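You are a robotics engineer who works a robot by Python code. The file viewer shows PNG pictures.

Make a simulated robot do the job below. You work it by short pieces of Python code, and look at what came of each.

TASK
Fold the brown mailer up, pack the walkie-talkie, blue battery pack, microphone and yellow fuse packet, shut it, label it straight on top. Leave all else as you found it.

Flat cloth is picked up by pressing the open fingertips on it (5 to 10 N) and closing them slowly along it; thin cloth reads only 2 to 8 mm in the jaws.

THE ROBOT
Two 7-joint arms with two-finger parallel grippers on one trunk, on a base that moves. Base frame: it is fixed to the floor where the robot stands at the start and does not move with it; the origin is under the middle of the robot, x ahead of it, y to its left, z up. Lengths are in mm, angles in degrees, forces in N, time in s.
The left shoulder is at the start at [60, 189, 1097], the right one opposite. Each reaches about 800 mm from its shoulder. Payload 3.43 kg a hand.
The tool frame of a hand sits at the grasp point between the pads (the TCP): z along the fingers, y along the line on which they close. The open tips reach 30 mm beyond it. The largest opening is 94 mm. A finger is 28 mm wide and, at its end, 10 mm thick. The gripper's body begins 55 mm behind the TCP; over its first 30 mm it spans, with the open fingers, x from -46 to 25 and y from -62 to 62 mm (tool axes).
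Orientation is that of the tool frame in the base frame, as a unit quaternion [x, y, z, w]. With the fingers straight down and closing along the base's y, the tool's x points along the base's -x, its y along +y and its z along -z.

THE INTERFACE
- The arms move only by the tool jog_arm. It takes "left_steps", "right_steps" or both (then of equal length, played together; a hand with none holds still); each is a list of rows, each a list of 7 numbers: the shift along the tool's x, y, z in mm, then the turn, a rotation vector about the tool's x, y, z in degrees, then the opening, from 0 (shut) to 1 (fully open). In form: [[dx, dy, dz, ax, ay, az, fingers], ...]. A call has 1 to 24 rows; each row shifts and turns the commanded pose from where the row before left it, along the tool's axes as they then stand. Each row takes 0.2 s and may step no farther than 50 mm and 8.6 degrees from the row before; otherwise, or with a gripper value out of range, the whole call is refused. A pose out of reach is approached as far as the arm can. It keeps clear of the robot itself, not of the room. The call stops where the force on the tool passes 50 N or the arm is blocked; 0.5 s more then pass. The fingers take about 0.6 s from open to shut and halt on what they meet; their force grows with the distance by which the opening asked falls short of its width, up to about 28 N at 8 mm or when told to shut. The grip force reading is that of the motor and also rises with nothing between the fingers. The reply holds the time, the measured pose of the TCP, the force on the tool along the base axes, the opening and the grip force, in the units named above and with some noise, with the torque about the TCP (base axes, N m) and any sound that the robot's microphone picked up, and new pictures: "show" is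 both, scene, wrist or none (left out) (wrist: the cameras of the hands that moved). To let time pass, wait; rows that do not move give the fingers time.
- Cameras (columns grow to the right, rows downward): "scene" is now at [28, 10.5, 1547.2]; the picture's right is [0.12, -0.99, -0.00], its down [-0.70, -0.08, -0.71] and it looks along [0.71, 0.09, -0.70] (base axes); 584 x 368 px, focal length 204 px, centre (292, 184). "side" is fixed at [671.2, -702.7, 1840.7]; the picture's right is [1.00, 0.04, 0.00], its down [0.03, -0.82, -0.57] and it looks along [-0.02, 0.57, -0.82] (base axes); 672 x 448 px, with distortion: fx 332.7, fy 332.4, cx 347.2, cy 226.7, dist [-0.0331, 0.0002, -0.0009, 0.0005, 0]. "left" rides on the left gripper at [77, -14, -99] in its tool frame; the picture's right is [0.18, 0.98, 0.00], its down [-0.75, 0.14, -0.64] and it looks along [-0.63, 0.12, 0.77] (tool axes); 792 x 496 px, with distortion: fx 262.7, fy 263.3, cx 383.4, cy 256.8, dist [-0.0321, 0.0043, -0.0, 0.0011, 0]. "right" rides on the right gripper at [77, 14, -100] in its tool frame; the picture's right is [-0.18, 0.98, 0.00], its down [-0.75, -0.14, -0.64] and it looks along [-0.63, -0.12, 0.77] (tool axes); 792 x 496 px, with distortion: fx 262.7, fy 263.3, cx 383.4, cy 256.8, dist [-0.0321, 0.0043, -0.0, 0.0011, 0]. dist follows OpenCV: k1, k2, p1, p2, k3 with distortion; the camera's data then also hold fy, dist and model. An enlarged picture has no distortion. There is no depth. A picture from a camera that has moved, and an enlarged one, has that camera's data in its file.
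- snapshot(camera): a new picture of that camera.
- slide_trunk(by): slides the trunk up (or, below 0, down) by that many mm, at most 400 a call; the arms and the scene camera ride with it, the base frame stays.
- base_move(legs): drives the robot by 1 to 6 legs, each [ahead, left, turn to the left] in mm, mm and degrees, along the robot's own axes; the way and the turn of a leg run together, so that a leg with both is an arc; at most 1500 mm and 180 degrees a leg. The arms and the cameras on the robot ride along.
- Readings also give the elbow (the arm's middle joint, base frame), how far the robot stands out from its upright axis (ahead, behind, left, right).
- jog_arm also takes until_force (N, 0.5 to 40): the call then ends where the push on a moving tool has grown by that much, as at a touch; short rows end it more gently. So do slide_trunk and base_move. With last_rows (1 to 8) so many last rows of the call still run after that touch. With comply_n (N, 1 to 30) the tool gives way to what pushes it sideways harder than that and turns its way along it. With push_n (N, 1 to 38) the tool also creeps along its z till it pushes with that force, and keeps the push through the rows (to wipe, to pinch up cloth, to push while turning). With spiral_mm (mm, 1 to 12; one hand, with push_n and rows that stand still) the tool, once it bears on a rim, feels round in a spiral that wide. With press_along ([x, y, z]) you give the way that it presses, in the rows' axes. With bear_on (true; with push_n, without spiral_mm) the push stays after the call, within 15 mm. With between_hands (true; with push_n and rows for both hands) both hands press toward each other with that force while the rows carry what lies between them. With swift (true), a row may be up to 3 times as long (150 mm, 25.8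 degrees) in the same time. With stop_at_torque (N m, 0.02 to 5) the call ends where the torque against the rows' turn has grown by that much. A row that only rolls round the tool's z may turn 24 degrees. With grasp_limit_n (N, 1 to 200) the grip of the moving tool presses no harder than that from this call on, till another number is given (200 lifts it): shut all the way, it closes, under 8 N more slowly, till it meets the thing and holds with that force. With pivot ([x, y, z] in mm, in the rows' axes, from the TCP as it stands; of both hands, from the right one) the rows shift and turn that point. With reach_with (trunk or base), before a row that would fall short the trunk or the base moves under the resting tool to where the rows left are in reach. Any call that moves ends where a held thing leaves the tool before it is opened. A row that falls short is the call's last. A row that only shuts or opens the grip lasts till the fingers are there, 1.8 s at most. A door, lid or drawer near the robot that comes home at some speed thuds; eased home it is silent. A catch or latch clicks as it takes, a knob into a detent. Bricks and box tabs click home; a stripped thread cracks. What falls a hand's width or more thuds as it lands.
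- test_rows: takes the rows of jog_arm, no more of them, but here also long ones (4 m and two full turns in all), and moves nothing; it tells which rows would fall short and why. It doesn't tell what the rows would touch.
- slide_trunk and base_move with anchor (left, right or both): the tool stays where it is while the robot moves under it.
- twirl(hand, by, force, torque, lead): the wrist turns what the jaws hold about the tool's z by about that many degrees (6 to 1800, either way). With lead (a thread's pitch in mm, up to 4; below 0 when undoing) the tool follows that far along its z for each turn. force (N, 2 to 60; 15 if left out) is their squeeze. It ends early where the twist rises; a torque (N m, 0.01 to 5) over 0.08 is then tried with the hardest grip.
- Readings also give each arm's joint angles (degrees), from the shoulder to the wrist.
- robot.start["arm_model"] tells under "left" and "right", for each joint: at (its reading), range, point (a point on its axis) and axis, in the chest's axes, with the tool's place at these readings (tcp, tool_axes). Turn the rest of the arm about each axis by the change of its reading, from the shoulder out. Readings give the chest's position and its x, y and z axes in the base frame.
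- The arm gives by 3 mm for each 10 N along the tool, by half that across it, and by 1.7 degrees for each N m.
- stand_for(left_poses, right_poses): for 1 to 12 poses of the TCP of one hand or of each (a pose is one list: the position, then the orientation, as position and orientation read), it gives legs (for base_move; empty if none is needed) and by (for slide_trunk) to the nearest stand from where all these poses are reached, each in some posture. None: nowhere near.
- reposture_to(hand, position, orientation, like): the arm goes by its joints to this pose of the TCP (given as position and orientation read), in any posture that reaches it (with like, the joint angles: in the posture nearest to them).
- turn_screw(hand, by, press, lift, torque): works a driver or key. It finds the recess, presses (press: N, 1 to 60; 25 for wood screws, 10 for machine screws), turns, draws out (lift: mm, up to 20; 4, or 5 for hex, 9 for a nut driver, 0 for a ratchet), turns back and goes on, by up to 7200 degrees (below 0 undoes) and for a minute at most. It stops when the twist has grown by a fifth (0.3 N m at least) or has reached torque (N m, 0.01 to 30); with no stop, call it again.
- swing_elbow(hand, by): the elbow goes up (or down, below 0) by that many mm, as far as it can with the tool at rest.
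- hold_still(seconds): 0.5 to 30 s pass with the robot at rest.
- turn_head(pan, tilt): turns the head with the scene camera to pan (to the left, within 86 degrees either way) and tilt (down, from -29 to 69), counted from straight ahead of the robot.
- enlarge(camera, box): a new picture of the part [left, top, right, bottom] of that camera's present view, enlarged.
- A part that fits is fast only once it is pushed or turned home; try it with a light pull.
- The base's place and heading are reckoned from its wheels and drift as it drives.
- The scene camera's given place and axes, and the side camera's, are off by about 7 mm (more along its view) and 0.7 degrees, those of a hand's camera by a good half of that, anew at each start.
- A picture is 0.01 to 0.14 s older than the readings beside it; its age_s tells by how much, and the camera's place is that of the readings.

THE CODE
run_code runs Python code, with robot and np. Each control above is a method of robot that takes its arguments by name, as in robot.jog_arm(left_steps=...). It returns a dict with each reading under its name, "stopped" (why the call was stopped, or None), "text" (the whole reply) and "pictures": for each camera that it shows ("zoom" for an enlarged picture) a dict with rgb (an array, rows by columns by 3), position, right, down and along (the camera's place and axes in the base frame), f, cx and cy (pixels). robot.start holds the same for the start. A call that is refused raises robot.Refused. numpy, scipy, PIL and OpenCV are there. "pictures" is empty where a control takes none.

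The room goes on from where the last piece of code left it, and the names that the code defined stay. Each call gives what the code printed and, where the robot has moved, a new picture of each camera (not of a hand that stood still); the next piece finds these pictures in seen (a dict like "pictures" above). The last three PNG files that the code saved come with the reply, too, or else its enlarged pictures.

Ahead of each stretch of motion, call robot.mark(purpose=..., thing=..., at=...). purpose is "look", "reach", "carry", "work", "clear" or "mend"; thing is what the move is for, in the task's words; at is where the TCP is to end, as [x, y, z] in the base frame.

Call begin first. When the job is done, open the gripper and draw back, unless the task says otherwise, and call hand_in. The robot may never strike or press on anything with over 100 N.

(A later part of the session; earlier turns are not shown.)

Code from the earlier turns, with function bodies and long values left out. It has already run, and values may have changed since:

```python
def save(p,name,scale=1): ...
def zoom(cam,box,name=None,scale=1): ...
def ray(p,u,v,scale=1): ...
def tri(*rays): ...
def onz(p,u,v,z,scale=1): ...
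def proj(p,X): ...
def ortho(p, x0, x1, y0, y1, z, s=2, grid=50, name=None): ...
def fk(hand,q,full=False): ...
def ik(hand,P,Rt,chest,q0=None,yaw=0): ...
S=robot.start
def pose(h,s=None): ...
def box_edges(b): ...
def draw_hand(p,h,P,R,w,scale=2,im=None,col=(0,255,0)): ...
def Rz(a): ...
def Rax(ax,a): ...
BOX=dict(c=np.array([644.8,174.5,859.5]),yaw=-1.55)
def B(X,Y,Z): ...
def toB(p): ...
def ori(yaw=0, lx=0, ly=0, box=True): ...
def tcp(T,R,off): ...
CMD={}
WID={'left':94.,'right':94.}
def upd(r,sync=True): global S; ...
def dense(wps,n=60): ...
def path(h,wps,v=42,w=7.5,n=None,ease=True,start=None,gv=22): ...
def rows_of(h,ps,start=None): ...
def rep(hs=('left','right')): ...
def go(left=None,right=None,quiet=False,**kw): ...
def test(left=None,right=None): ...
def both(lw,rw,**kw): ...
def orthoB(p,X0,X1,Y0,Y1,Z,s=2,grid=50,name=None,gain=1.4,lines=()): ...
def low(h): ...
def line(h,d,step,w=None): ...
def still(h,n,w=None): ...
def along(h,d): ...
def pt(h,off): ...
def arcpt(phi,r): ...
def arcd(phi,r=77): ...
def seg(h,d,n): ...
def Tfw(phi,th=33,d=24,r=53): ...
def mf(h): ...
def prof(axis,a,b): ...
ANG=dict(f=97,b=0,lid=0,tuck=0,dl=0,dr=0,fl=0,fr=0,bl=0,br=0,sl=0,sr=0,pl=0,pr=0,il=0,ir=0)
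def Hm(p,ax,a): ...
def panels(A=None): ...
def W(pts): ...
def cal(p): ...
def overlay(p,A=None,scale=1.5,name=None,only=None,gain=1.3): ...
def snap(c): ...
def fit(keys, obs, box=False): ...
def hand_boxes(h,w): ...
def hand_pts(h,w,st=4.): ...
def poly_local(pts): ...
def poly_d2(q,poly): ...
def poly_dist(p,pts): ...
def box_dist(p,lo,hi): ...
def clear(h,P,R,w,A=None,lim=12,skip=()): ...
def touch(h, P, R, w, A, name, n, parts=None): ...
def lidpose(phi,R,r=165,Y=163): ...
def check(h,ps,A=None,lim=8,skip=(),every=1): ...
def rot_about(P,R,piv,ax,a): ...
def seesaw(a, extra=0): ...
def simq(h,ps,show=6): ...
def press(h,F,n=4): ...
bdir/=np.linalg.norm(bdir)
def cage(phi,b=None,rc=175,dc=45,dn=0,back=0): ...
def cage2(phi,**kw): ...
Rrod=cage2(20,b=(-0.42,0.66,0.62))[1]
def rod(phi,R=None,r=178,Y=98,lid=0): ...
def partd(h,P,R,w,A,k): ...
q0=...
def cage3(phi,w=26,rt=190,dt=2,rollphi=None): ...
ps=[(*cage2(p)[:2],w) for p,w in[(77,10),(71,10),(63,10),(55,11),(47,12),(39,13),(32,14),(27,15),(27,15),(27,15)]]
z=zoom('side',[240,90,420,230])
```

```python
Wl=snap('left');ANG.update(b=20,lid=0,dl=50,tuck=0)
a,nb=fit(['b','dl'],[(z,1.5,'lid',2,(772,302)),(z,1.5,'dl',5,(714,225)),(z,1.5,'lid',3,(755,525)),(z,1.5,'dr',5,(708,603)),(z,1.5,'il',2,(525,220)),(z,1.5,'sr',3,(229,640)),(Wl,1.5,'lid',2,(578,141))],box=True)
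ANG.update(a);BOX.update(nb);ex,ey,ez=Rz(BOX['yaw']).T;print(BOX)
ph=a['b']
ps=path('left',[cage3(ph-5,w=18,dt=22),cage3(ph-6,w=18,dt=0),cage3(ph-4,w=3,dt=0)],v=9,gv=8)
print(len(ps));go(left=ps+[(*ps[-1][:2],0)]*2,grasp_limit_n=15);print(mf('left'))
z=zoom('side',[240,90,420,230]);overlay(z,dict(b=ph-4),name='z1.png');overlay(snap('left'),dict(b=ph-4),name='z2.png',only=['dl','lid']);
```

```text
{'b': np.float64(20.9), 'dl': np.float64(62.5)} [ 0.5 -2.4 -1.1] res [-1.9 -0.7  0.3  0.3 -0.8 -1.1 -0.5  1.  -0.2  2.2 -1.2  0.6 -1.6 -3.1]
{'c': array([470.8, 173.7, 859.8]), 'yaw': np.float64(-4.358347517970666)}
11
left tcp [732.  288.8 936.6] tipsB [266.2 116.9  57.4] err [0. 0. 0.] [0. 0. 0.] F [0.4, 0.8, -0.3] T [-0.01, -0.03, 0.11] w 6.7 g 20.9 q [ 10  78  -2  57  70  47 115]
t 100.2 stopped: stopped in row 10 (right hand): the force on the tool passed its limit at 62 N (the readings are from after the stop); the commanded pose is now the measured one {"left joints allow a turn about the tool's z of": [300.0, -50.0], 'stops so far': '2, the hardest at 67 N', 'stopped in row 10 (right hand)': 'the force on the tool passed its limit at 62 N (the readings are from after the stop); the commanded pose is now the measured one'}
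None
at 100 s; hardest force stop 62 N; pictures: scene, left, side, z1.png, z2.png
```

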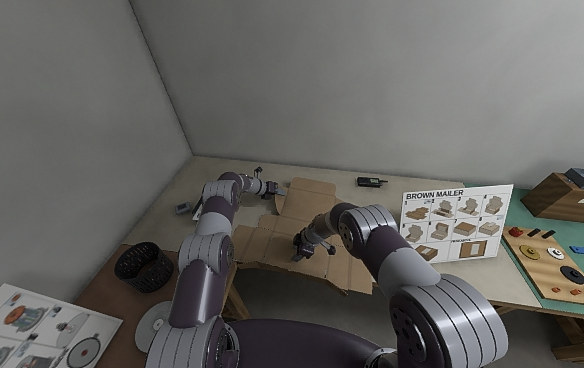

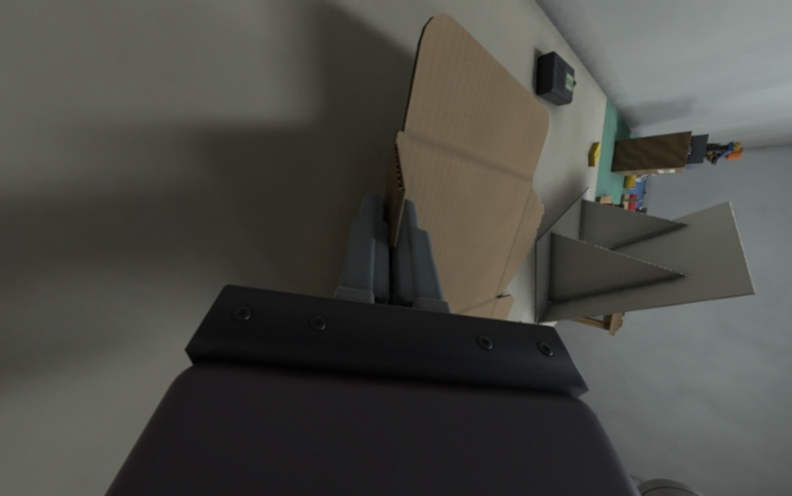

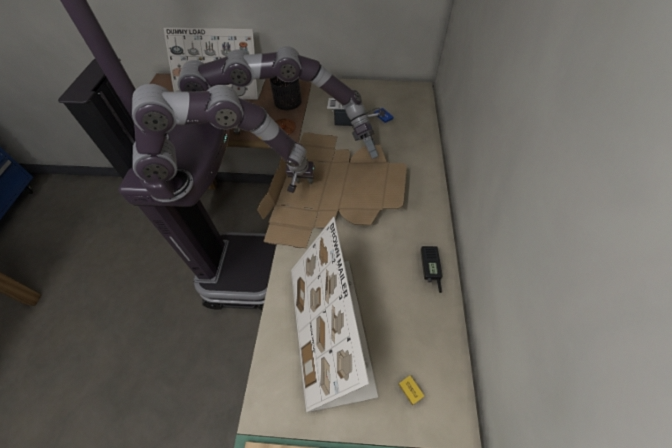

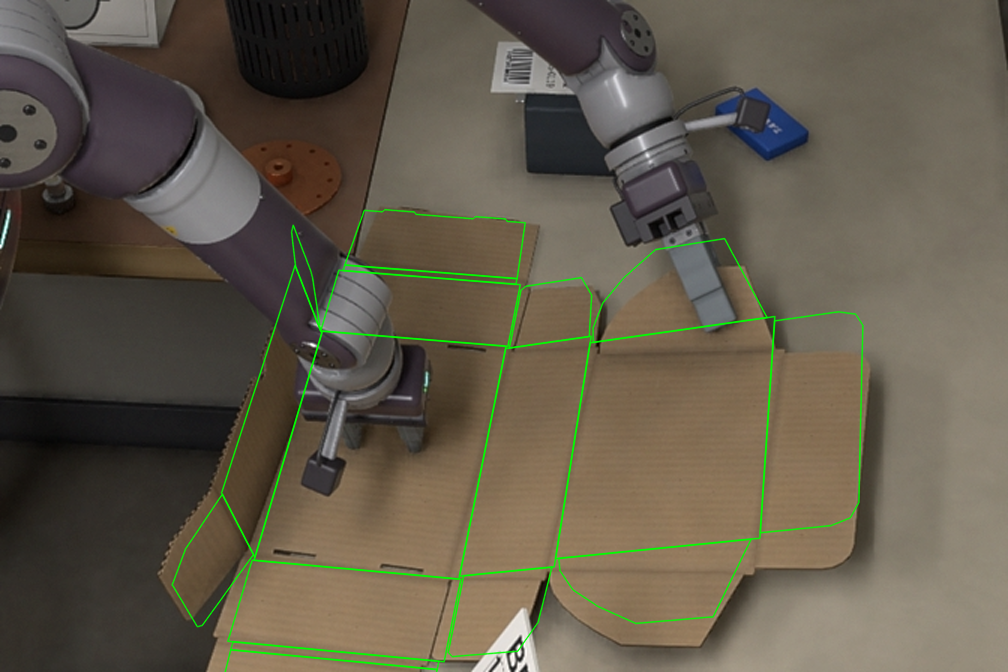

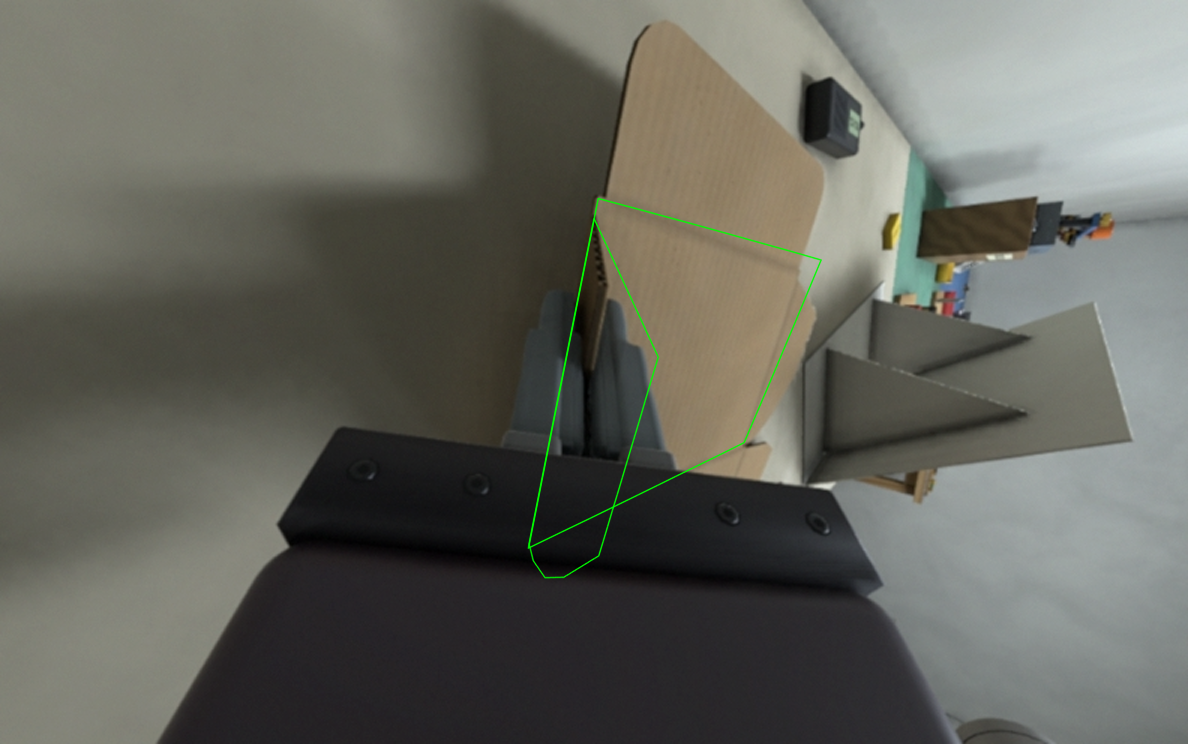

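```python
print(S['text']);rep();print(low('right')-BOX['c'][2])
Wl=snap('left');ANG.update(b=12,dl=62)
a,nb=fit(['b','dl','f'],[(z,1.5,'lid',2,(784,351)),(z,1.5,'dl',5,(743,267)),(z,1.5,'lid',3,(754,574)),(z,1.5,'dr',5,(699,646)),(z,1.5,'il',2,(539,226)),(z,1.5,'sr',3,(216,636)),(z,1.5,'fr',3,(160,577)),(Wl,1.5,'lid',2,(598,198))],box=True)
ANG.update(a);BOX.update(nb);ex,ey,ez=Rz(BOX['yaw']).T;print(BOX)
overlay(z,name='z1.png');overlay(snap('right'),name='z2.png');zoom('right',[280,150,500,290],'z3.png',1.3);
P,R=pose('left');print(((W(panels()['dl'])-P)@R).round(1))
```

```text
t: 100.2
left_position: [732.0, 288.8, 936.6]
left_orientation: [0.907, -0.028, 0.253, 0.336]
left_contact_force: [0.4, 0.8, -0.3]
left_ft_torque: [-0.01, -0.03, 0.11]
left_gripper_width: 6.7
left_finger_force: 20.9
left_joint angles: [9.8, 78.4, -1.8, 56.8, 70.5, 46.7, 115.0]
left_elbow: [424.7, 377.1, 1230.4]
right_position: [468.6, 169.7, 895.8]
right_orientation: [-0.683, 0.707, 0.13, 0.133]
right_contact_force: [0.0, 0.5, -0.2]
right_ft_torque: [-0.01, -0.01, 0.02]
right_gripper_width: 39.9
right_finger_force: 0.1
right_joint angles: [-22.6, 23.7, 66.4, 60.6, 45.9, 27.6, -106.5]
right_elbow: [308.7, 30.8, 1305.6]
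left joints allow a turn about the tool's z of: [300.0, -50.0]
trunk travel left (down, up): [-769.0, 221.0]
robot x, y, heading: [47.9, 135.8, -0.3]
stands out: [727.0, 248.0, 338.0, 274.0]
chest position: [51.0, 137.1, 1195.5]
chest axes: [[1.0, -0.0021, -0.0027], [0.0021, 1.0, -0.0006], [0.0027, 0.0006, 1.0]]
head pan, tilt: [6.9, 44.5]
stops so far: 2, the hardest at 67 N
stopped in row 10 (right hand): the force on the tool passed its limit at 62 N (the readings are from after the stop); the commanded pose is now the measured one
left tcp [732.  288.8 936.6] tipsB [266.2 116.9  57.4] err [0. 0. 0.] [0. 0. 0.] F [0.4, 0.8, -0.3] T [-0.01, -0.03, 0.11] w 6.7 g 20.9 q [ 10  78  -2  57  70  47 115]
right tcp [468.6 169.7 895.8] tipsB [-2.5  6.8  8.1] err [ 1.2 -2.8 10. ] [-0.5  0.1 -0.3] F [0.0, 0.5, -0.2] T [-0.01, -0.01, 0.02] w 39.9 g 0.1 q [ -23   24   66   61   46   28 -106]
t 100.2 stopped: stopped in row 10 (right hand): the force on the tool passed its limit at 62 N (the readings are from after the stop); the commanded pose is now the measured one {"left joints allow a turn about the tool's z of": [300.0, -50.0], 'stops so far': '2, the hardest at 67 N', 'stopped in row 10 (right hand)': 'the force on the tool passed its limit at 62 N (the readings are from after the stop); the commanded pose is now the measured one'}
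2.8950773632842584
{'b': np.float64(12.0), 'dl': np.float64(55.8), 'f': np.float64(82.5)} [-1.2 -1.6 -3. ] res [-0.9 -0.7 -0.3 -0.4 -1.3 -0.8  0.8  1.2 -0.   1.7 -2.1  0.1  0.1  0.3 -1.2 -3.2]
{'c': array([469.7, 172.1, 859.8]), 'yaw': np.float64(-7.364947158530753)}
[[-106.9    0.5   12. ]
 [-100.     1.2    1.5]
 [ -80.5    2.4  -12.3]
 [ -53.4    3.5  -20.8]
 [ -17.7    4.8  -26.8]
 [  36.2    5.2   -5.3]
 [  33.     1.5   67.7]]
at 100 s; pictures: z1.png, z2.png, z3.png
```

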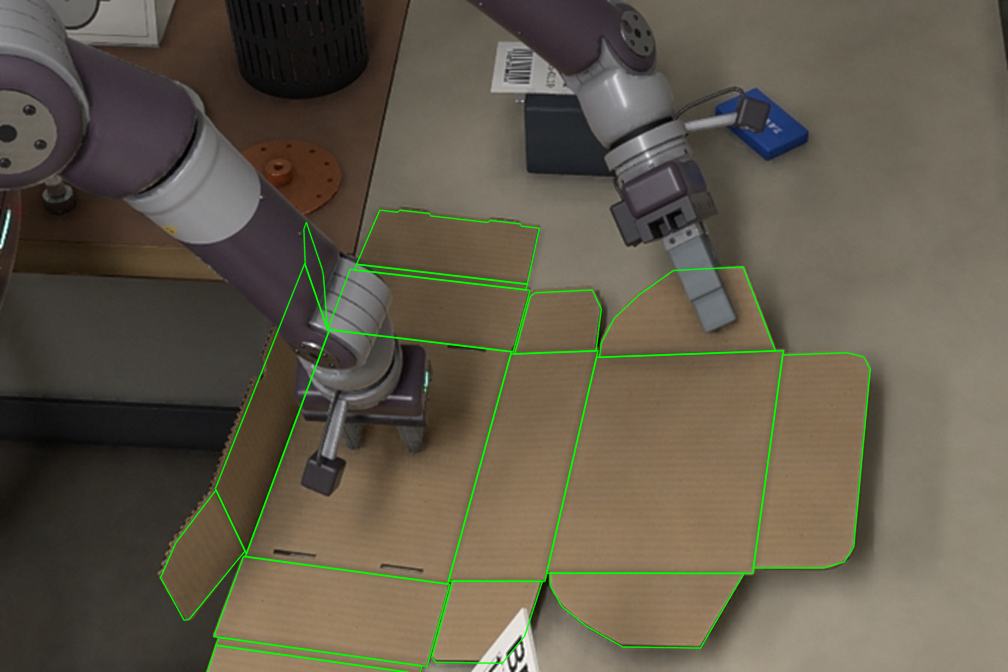

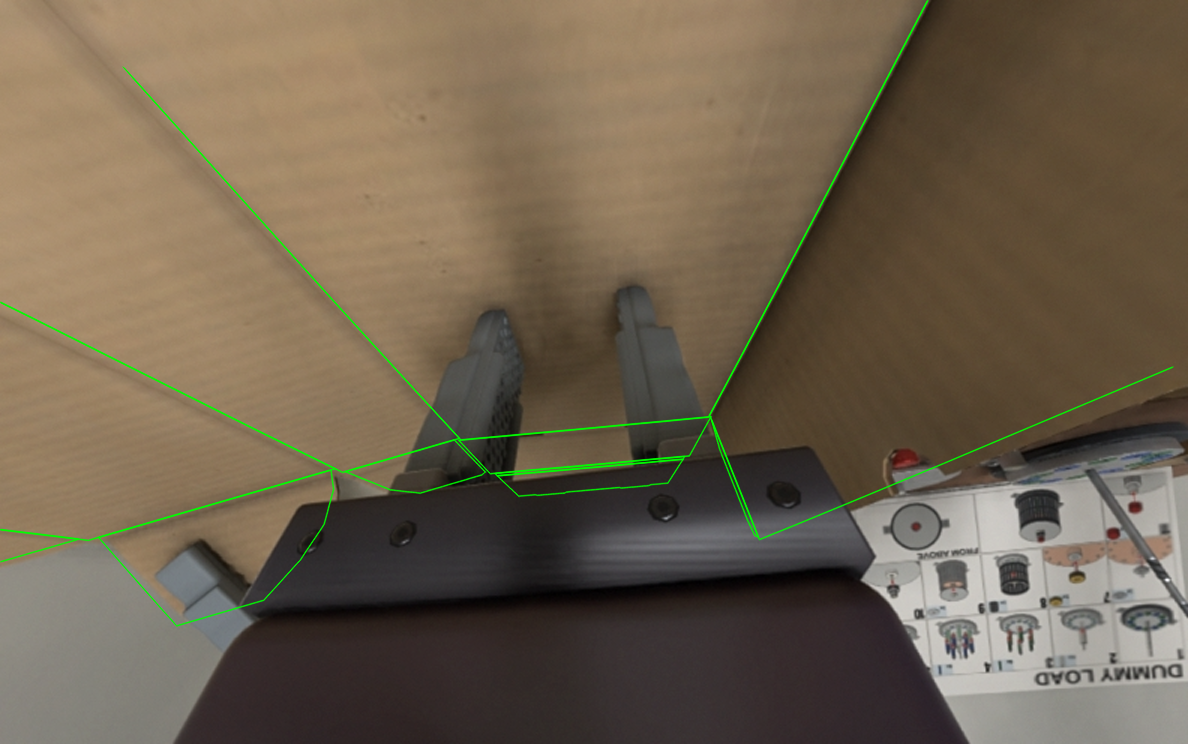

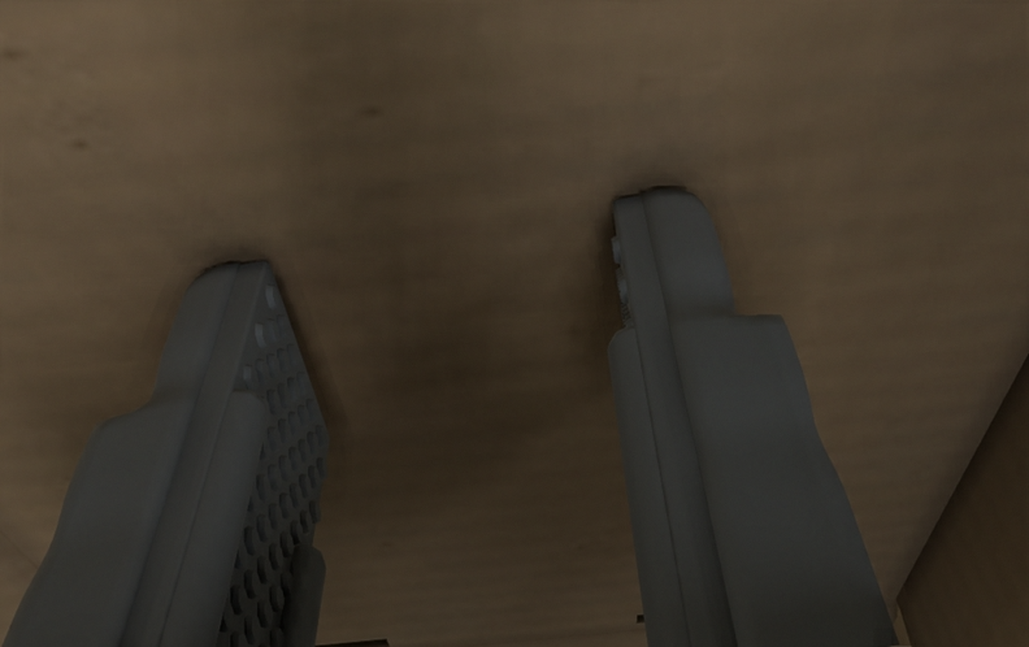

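```python
upd(S);WID.update(left=0,right=40)
old=dict(BOX);P0_,R0_=CMD['left']
def boxT(c,yaw): T=np.eye(4);T[:3,:3]=Rz(yaw);T[:3,3]=c;return T
def T4(P,R): T=np.eye(4);T[:3,:3]=R;T[:3,3]=P;return T
rel=np.linalg.inv(boxT(old['c'],old['yaw'])@Hm((81.5,0,1.4),(0,-1,0),12))@T4(P0_,R0_)
newc=np.array([467.,177.,859.8]);newyaw=-0.8
psl=[]
for t in[0,0,0.05,0.17,0.33,0.5,0.67,0.83,0.95,1,1,1,1,1]:
    T=boxT(old['c']+(newc-old['c'])*t,old['yaw']+(newyaw-old['yaw'])*t)@Hm((81.5,0,1.4),(0,-1,0),12-9*t**2)@rel;psl.append((T[:3,3],T[:3,:3],0))
BOX.update(c=newc,yaw=-1.2);ex,ey,ez=Rz(BOX['yaw']).T
RS=ori(90,0,-15)
psr=path('right',[(CMD['right'][0]+[0,-6,22],CMD['right'][1],44),(tcp(B(10,-205,34),RS,(0,0,30)),RS,84),(tcp(B(10,-232,16),RS,(0,0,30)),RS,84)],v=26)
ANG.update(b=3);check('right',psr,lim=25);simq('right',psr,3);simq('left',psl,3)
print(clear('right',*psr[-1],dict(b=145),lim=25),clear('right',*psr[-1],dict(b=110),lim=25))
```

```text
right 12 rows; near: {'base': (9.6, 'tip-', 0), 'table': (12.2, 'tip-', 0), 'sr': (20.0, 'tip+', 11), 'pr': (17.2, 'tip+', 11), 'ir': (9.6, 'tip-', 11)}
    0 [ -22   22   66   62   45   28 -106    0]
    6 [  -4   14   68   69   34   32 -114    0]
    11 [  10   18   67   67   28   33 -123    0]
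    max step [3.5 2.7 0.9 2.3 2.3 0.9 2.6] max err 0.0
    0 [ 10  79  -2  57  71  47 115   0]
    6 [ 12  79  -2  58  68  45 120   0]
    13 [ 12  82  -4  54  62  47 130   0]
    max step [0.4 1.6 0.8 1.7 2.8 0.6 4.2] max err 0.0
{'sr': (20.0, 'tip+'), 'pr': (17.2, 'tip+'), 'ir': (9.6, 'tip-'), 'table': (12.2, 'tip-'), 'br': (13.8, 'tip-')} {'sr': (20.0, 'tip+'), 'pr': (17.2, 'tip+'), 'ir': (9.6, 'tip-'), 'table': (12.2, 'tip-'), 'br': (18.0, 'tip-')}
at 100 s; pictures: none, as the robot has not moved
```

```python
robot.mark(purpose='mend',thing='brown mailer',at=list(psl[-1][0]))
go(left=psl,right=psr)
z=zoom('side',[240,90,420,250]);overlay(z,name='z1.png');Wl=snap('left');overlay(Wl,name='z2.png',only=['dl','lid']);
```

```text
left tcp [723.7 323.3 909.1] tipsB [265.8 134.9  27.6] err [-0.3  0.5 -1. ] [-0.   0.5 -0. ] F [-0.8, -0.7, 0.5] T [-0.1, 0.09, -0.01] w 6.9 g 20.4 q [ 12  82  -4  54  61  47 130]
right tcp [475.  -62.5 903.1] tipsB [  13.1 -231.3   14.4] err [ 3.   0.4 -1.7] [ 0.4 -0.3  0.1] F [-0.6, -0.1, 1.0] T [-0.02, 0.04, 0.02] w 83.8 g 0.1 q [  10   18   68   66   28   33 -124]
t 104.0 stopped: None {'left_mean force': [-0.53, -0.01, 0.3], 'right_mean force': [0.2, -0.07, 0.29], "left joints allow a turn about the tool's z of": [320.0, -40.0], "right joints allow a turn about the tool's z of": [310.0, -50.0], 'stops so far': '2, the hardest at 67 N'}
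at 104 s; pictures: scene, right, left, side, z1.png, z2.png
```

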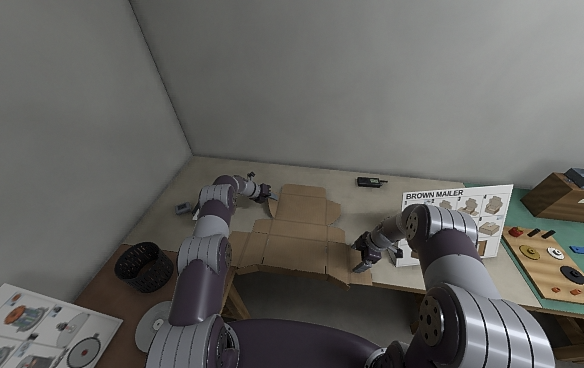

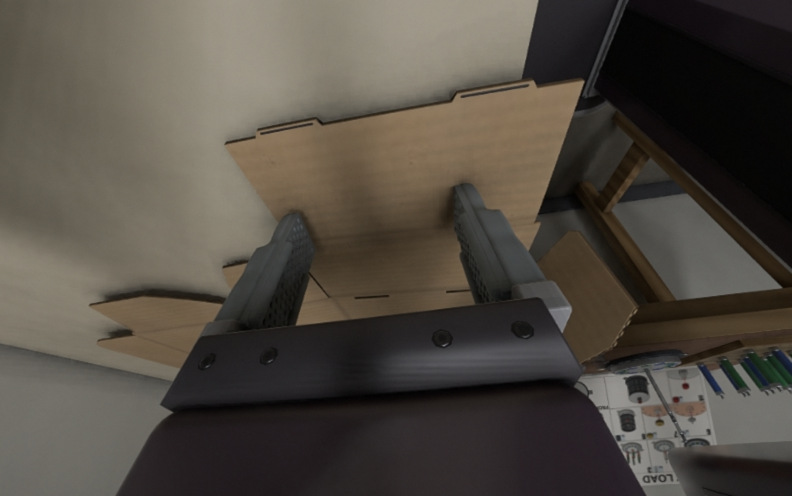

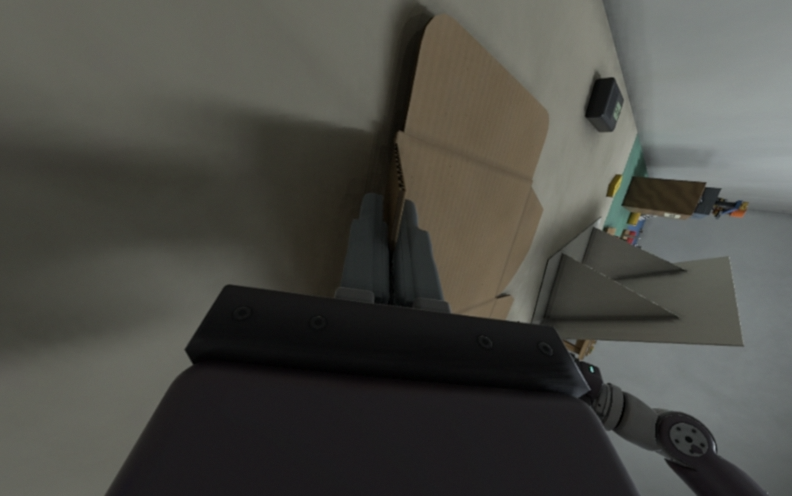

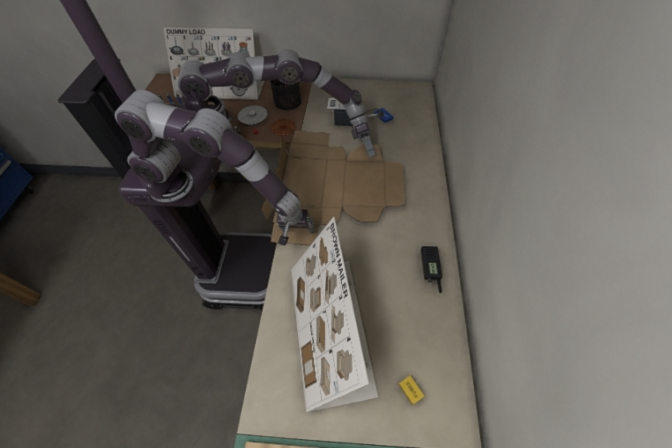

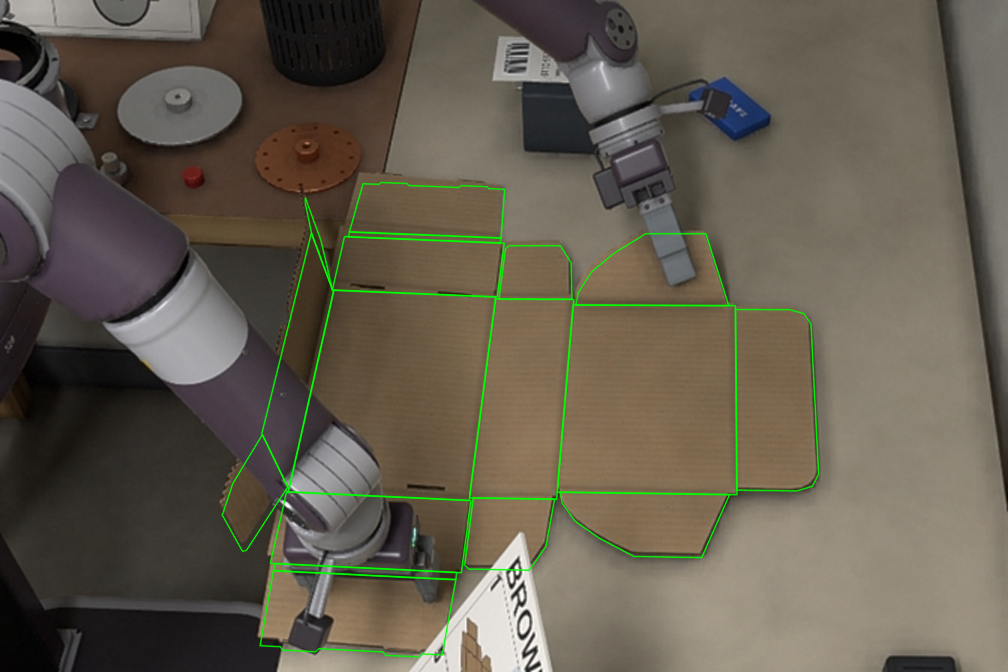

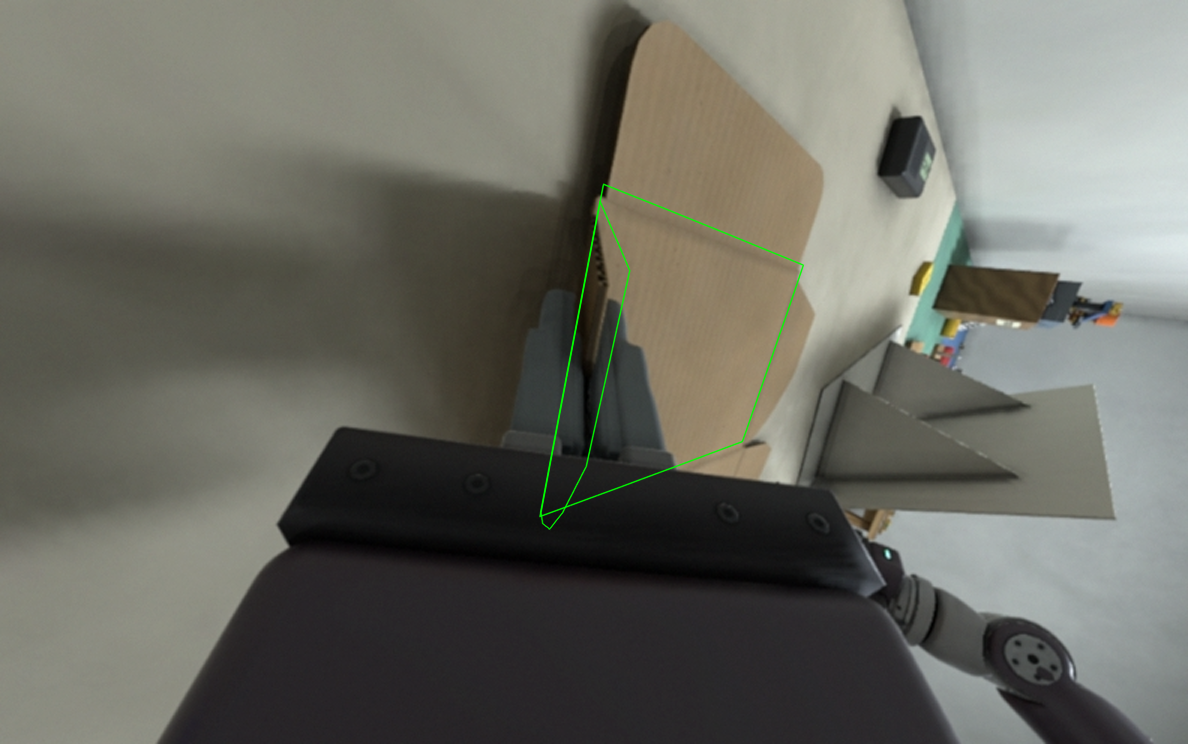

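```python
def pressp(h,F=14,n=4,surf=2.8,other=None):
    d=low(h)-BOX['c'][2]-surf+0.38*F;P,R=CMD[h]
    ps=[(P-[0,0,d*t],R,WID[h]) for t in np.r_[np.linspace(0,1,n+1)[1:]**0.7,1]]
    return go(**{h:ps},**(other or {}))
def cage4(phi,w=24,rt=188,d0=6,rollmax=112,dn=0):
    b=bdir;R=cage2(min(phi,rollmax))[1];s,c=np.sin(np.radians(phi)),np.cos(np.radians(phi));u=np.array([c,0,s])
    e=b-(b@u)*u;e/=np.linalg.norm(e)
    T=B(*(np.array([81.5,117.7,1.4])+rt*u+(d0+14*abs(b@u))*e))
    return T-30*R[:,2]+(w/2-1.4+dn)*R[:,1],R,w
P,R=pose('left');print(((W(panels()['dl'])-P)@R).round(1)[[0,4,5,6]])
for ph in(2,3,4): print(ph,clear('left',*cage4(ph),dict(b=ph),skip=('dl',)),R.T@(cage4(ph)[0]-P))
robot.mark(purpose='work',thing='brown mailer back wall',at=list(CMD['right'][0]-[0,0,8]))
pressp('right',15);print(mf('right'),low('right')-BOX['c'][2]);rep(['left'])
z=zoom('side',[240,90,420,250]);overlay(z,name='z1.png');Wl=snap('left');overlay(Wl,dict(dl=52),name='z2.png',only=['dl','lid']);
```

```text
[[-105.8    1.8   13.4]
 [ -16.8    6.8  -25.5]
 [  37.2    7.8   -4.1]
 [  34.1    4.4   68.9]]
2 {'lid': (4.8, 'tip-'), 'table': (4.1, 'tip-')} [-4.8  8.7 13.2]
3 {'lid': (4.8, 'tip-'), 'table': (7.2, 'tip-')} [-4.2 10.8 10.8]
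4 {'lid': (4.8, 'tip-'), 'table': (10.3, 'tip-')} [-3.6 12.8  8.5]
right tcp [473.8 -61.5 895.5] tipsB [  11.8 -230.4    6.7] err [1.8 1.4 4. ] [ 0.2 -0.1  0. ] F [-0.9, 1.0, 13.2] T [-0.04, 0.24, -0.03] w 83.8 g 0.1 q [  10   20   68   65   29   33 -124]
t 105.1 stopped: None {"right joints allow a turn about the tool's z of": [320.0, -50.0], 'stops so far': '2, the hardest at 67 N'}
None 2.996950286338688
left tcp [723.4 323.5 909.5] tipsB [265.5 135.   28.1] err [-0.6  0.7 -0.6] [-0.1  0.3  0. ] F [1.3, -0.6, 0.2] T [-0.14, 0.05, -0.04] w 6.9 g 20.4 q [ 12  83  -4  53  61  47 130]
t 105.1 stopped: None {"right joints allow a turn about the tool's z of": [320.0, -50.0], 'stops so far': '2, the hardest at 67 N'}
at 105 s; pictures: scene, right, side, z1.png, z2.png
```

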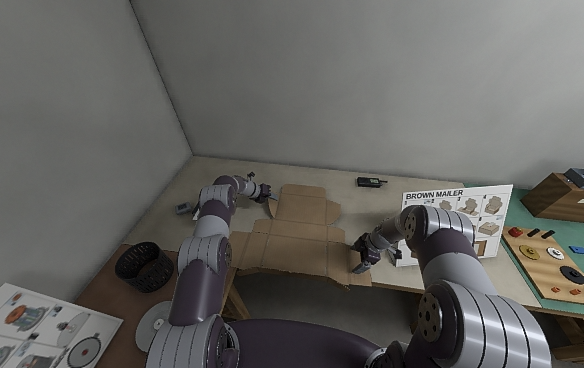

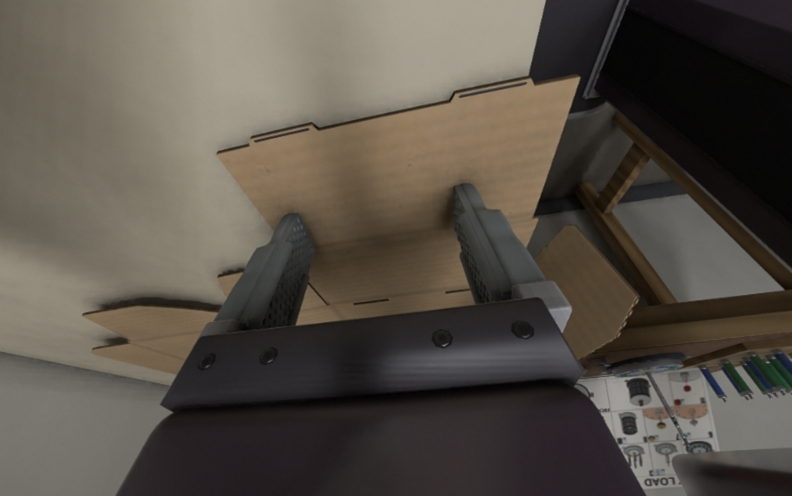

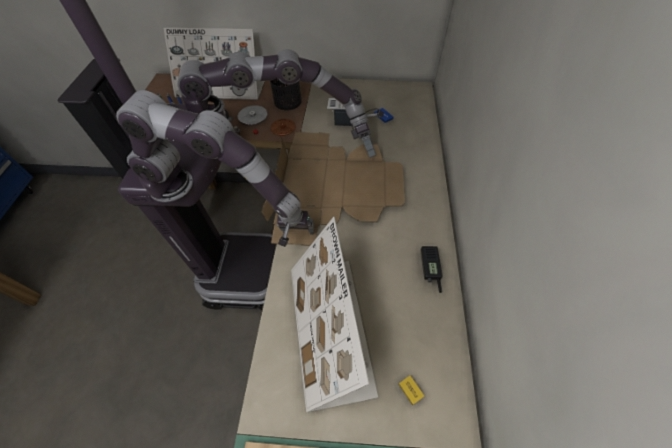

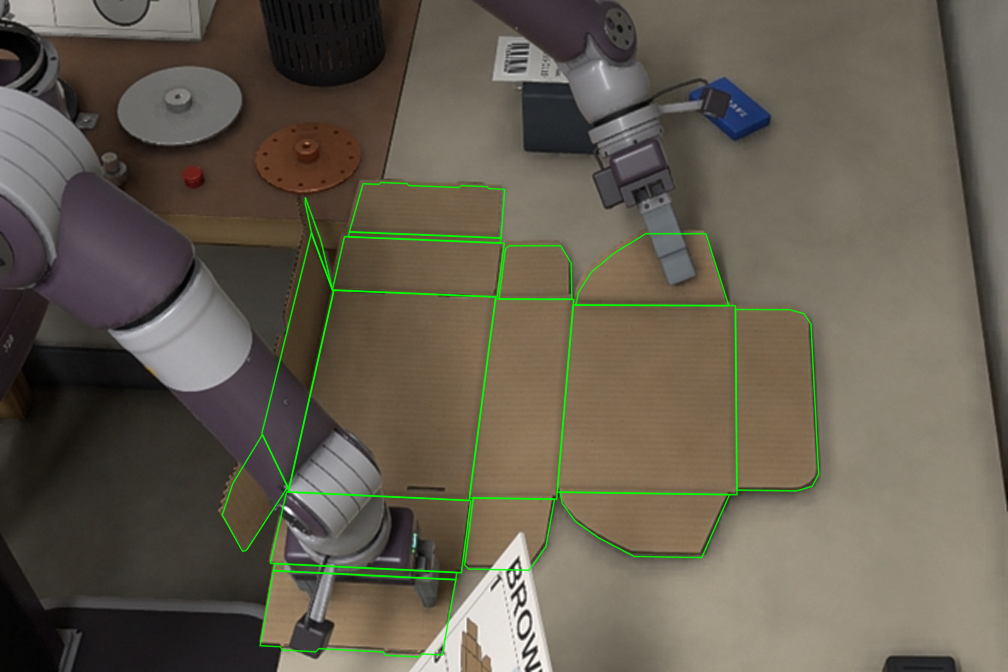

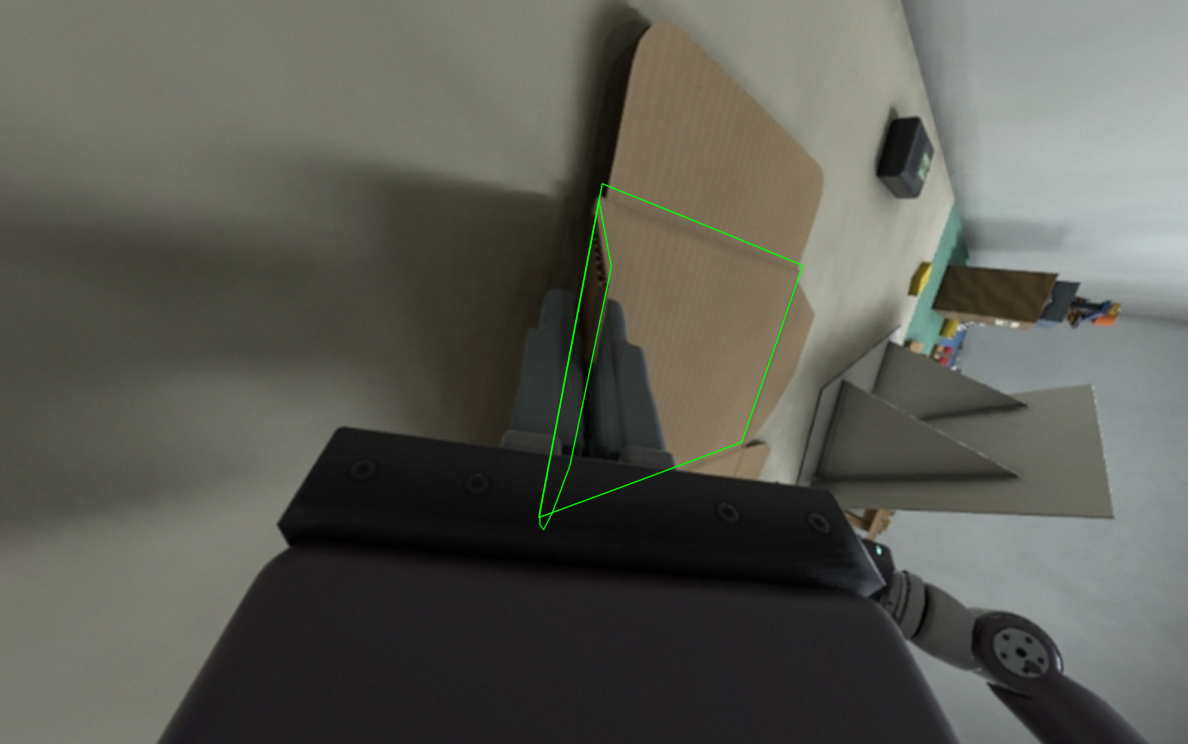

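```python
robot.mark(purpose='work',thing='brown mailer back wall',at=list(cage4(140)[0]))
Pe,Re,_=cage4(2.2,dn=-1.5);P,R=CMD['left'];d=R.T@(Pe-P)
ps=path('left',[(P+R[:,1]*d[1],R,24),(Pe,Re,24)],v=5,gv=9,ease=False)
ps+=[cage4(p) for p in(4,8,13,19,25,31,37,43,49,55,55,55)]
go(left=ps,grasp_limit_n=200);print(mf('left'),mf('right'))
z=zoom('side',[240,70,420,250]);overlay(z,dict(b=52,lid=4,dl=52),name='z1.png');Wl=snap('left');overlay(Wl,dict(b=52,lid=4,dl=52),name='z2.png',only=['dl','lid']);
```

```text
left tcp [ 629.2  307.3 1043.6] tipsB [173.8 115.7 164.6] err [-4.   0.5  1.2] [-0.   0.1  0.1] F [1.2, 0.6, -0.8] T [0.02, 0.02, -0.01] w 24.2 g 0.2 q [14 42 12 91 81 46 74]
t 108.9 stopped: None {'left_mean force': [-0.01, 0.33, -0.25], 'right_mean force': [-1.16, 0.47, 12.92], "left joints allow a turn about the tool's z of": [270.0, -100.0], 'stops so far': '2, the hardest at 67 N'}
[-0.01, 0.33, -0.25] [-1.16, 0.47, 12.92]
at 109 s; pictures: scene, left, side, z1.png, z2.png
```

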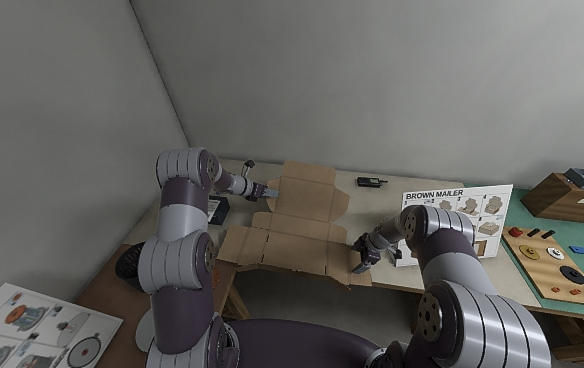

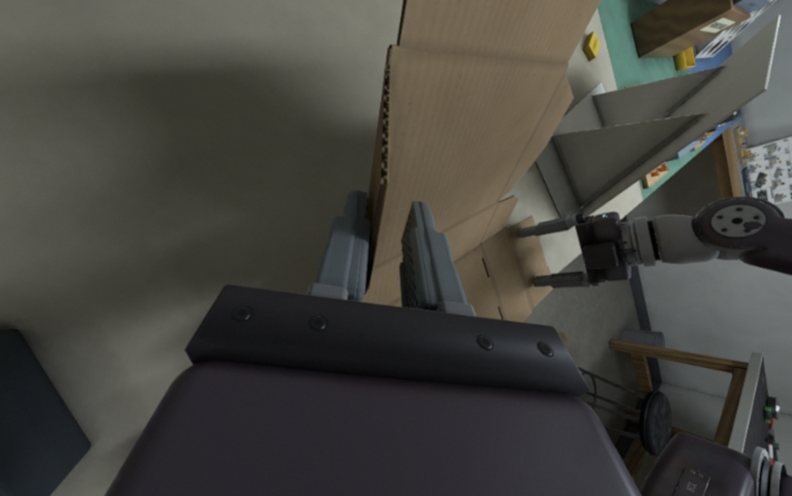

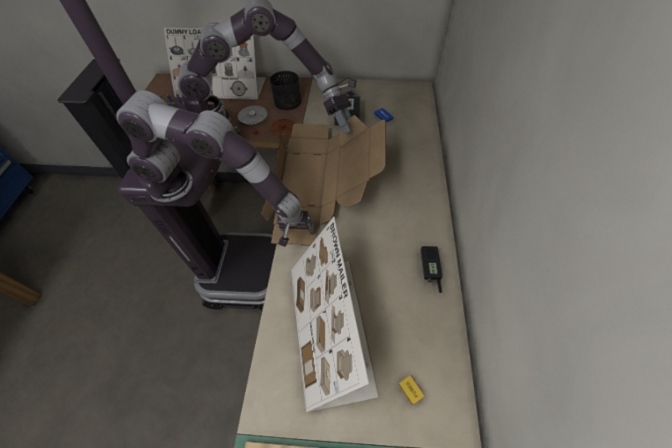

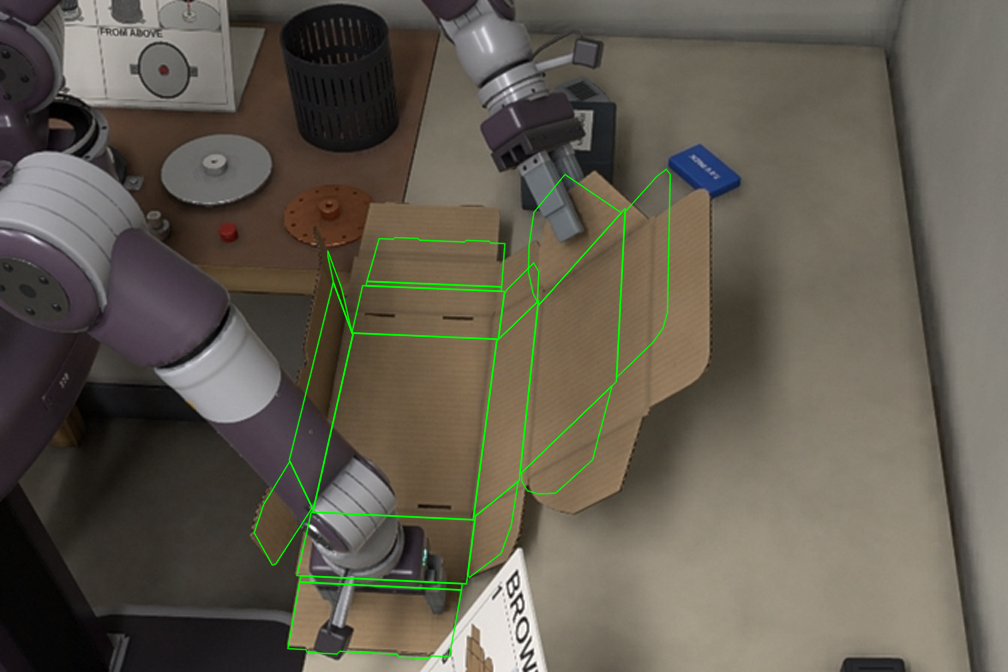

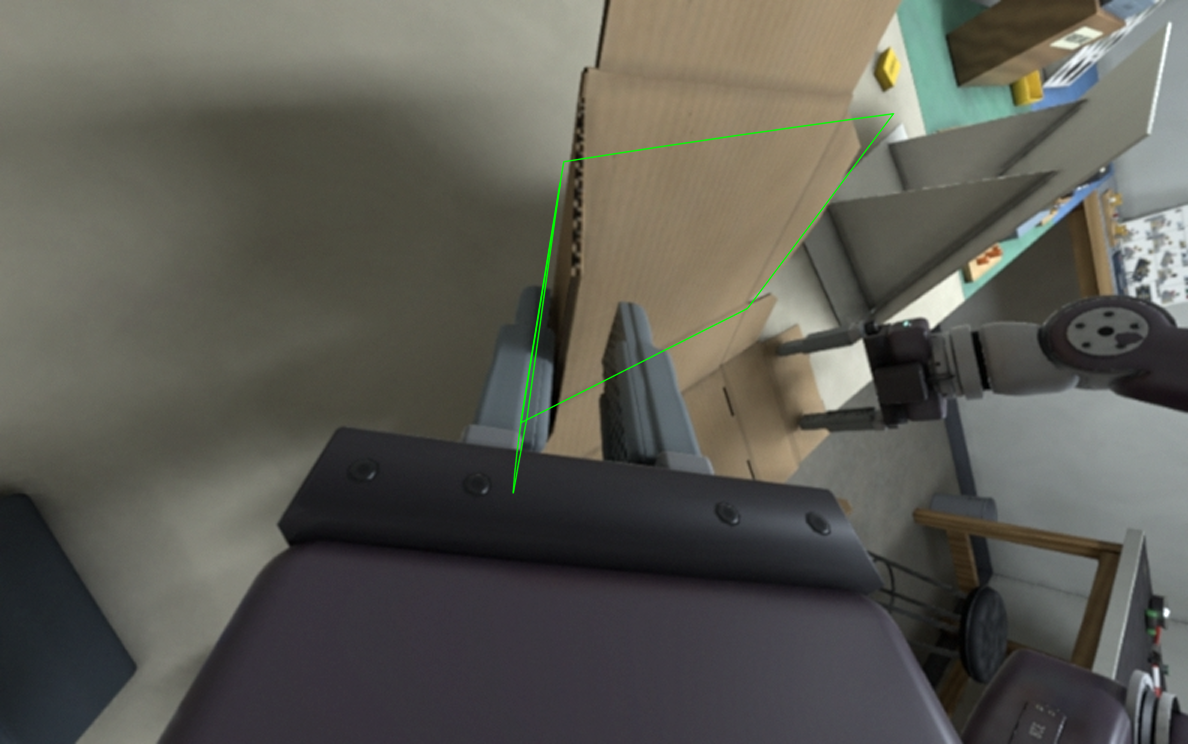

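```python
_panels=panels
def panels(A=None):
    A={**ANG,**(A or {})};out=_panels(A)
    if abs(A.get('roll',0))>1e-9:
        T=Hm((0,-180,1.4),(1,0,0),A['roll'])
        for k in out:
            if k not in('sr','pr','ir'): out[k]=out[k]@T[:3,:3].T+T[:3,3]
    return out
ANG.update(roll=5,b=42,lid=3,dl=55)
a,nb=fit(['roll','b','lid','dl'],[(z,1.5,'lid',2,(647,217)),(z,1.5,'dl',5,(595,170)),(z,1.5,'lid',3,(648,413)),(z,1.5,'dr',5,(621,489)),(z,1.5,'il',2,(499,208)),(z,1.5,'il',11,(370,203)),(z,1.5,'sr',2,(467,582)),(z,1.5,'fr',3,(250,535)),(Wl,1.5,'lid',2,(585,69)),(Wl,1.5,'dl',5,(576,277))],box=False)
ANG.update(a);P,R=pose('left');print(((W(panels()['dl'])-P)@R).round(1))
T=toB(P+R@np.array([0,-12,30.]));d=panels()['dl'];u=(d[6]-d[0])/np.linalg.norm(d[6]-d[0]);print('r',78+2.7+(T-d[0])@u,'d',np.linalg.norm(np.cross(T-d[0],u)))
overlay(z,name='z1.png');overlay(Wl,name='z2.png',only=['dl','lid']);
```

```text
{'roll': np.float64(6.1), 'b': np.float64(35.1), 'lid': np.float64(16.4), 'dl': np.float64(48.5)} [] res [ 4.3 -0.3 -2.5  4.2 -3.5 -0.3 -2.1  2.9  4.1  2.9  3.6  3.  -1.   1.4  3.   3.6  3.8 -5.6 -2.  -1.4]
[[-75.9 -13.1  74.3]
 [-75.3 -12.9  61.8]
 [-65.4 -12.4  40.1]
 [-46.4 -11.6  19. ]
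 [-18.5 -10.6  -4.2]
 [ 38.8  -9.  -12.9]
 [ 72.8  -9.   51.9]]
r 162.38074874160176 d 32.51347365111138
at 109 s; pictures: z1.png, z2.png
```

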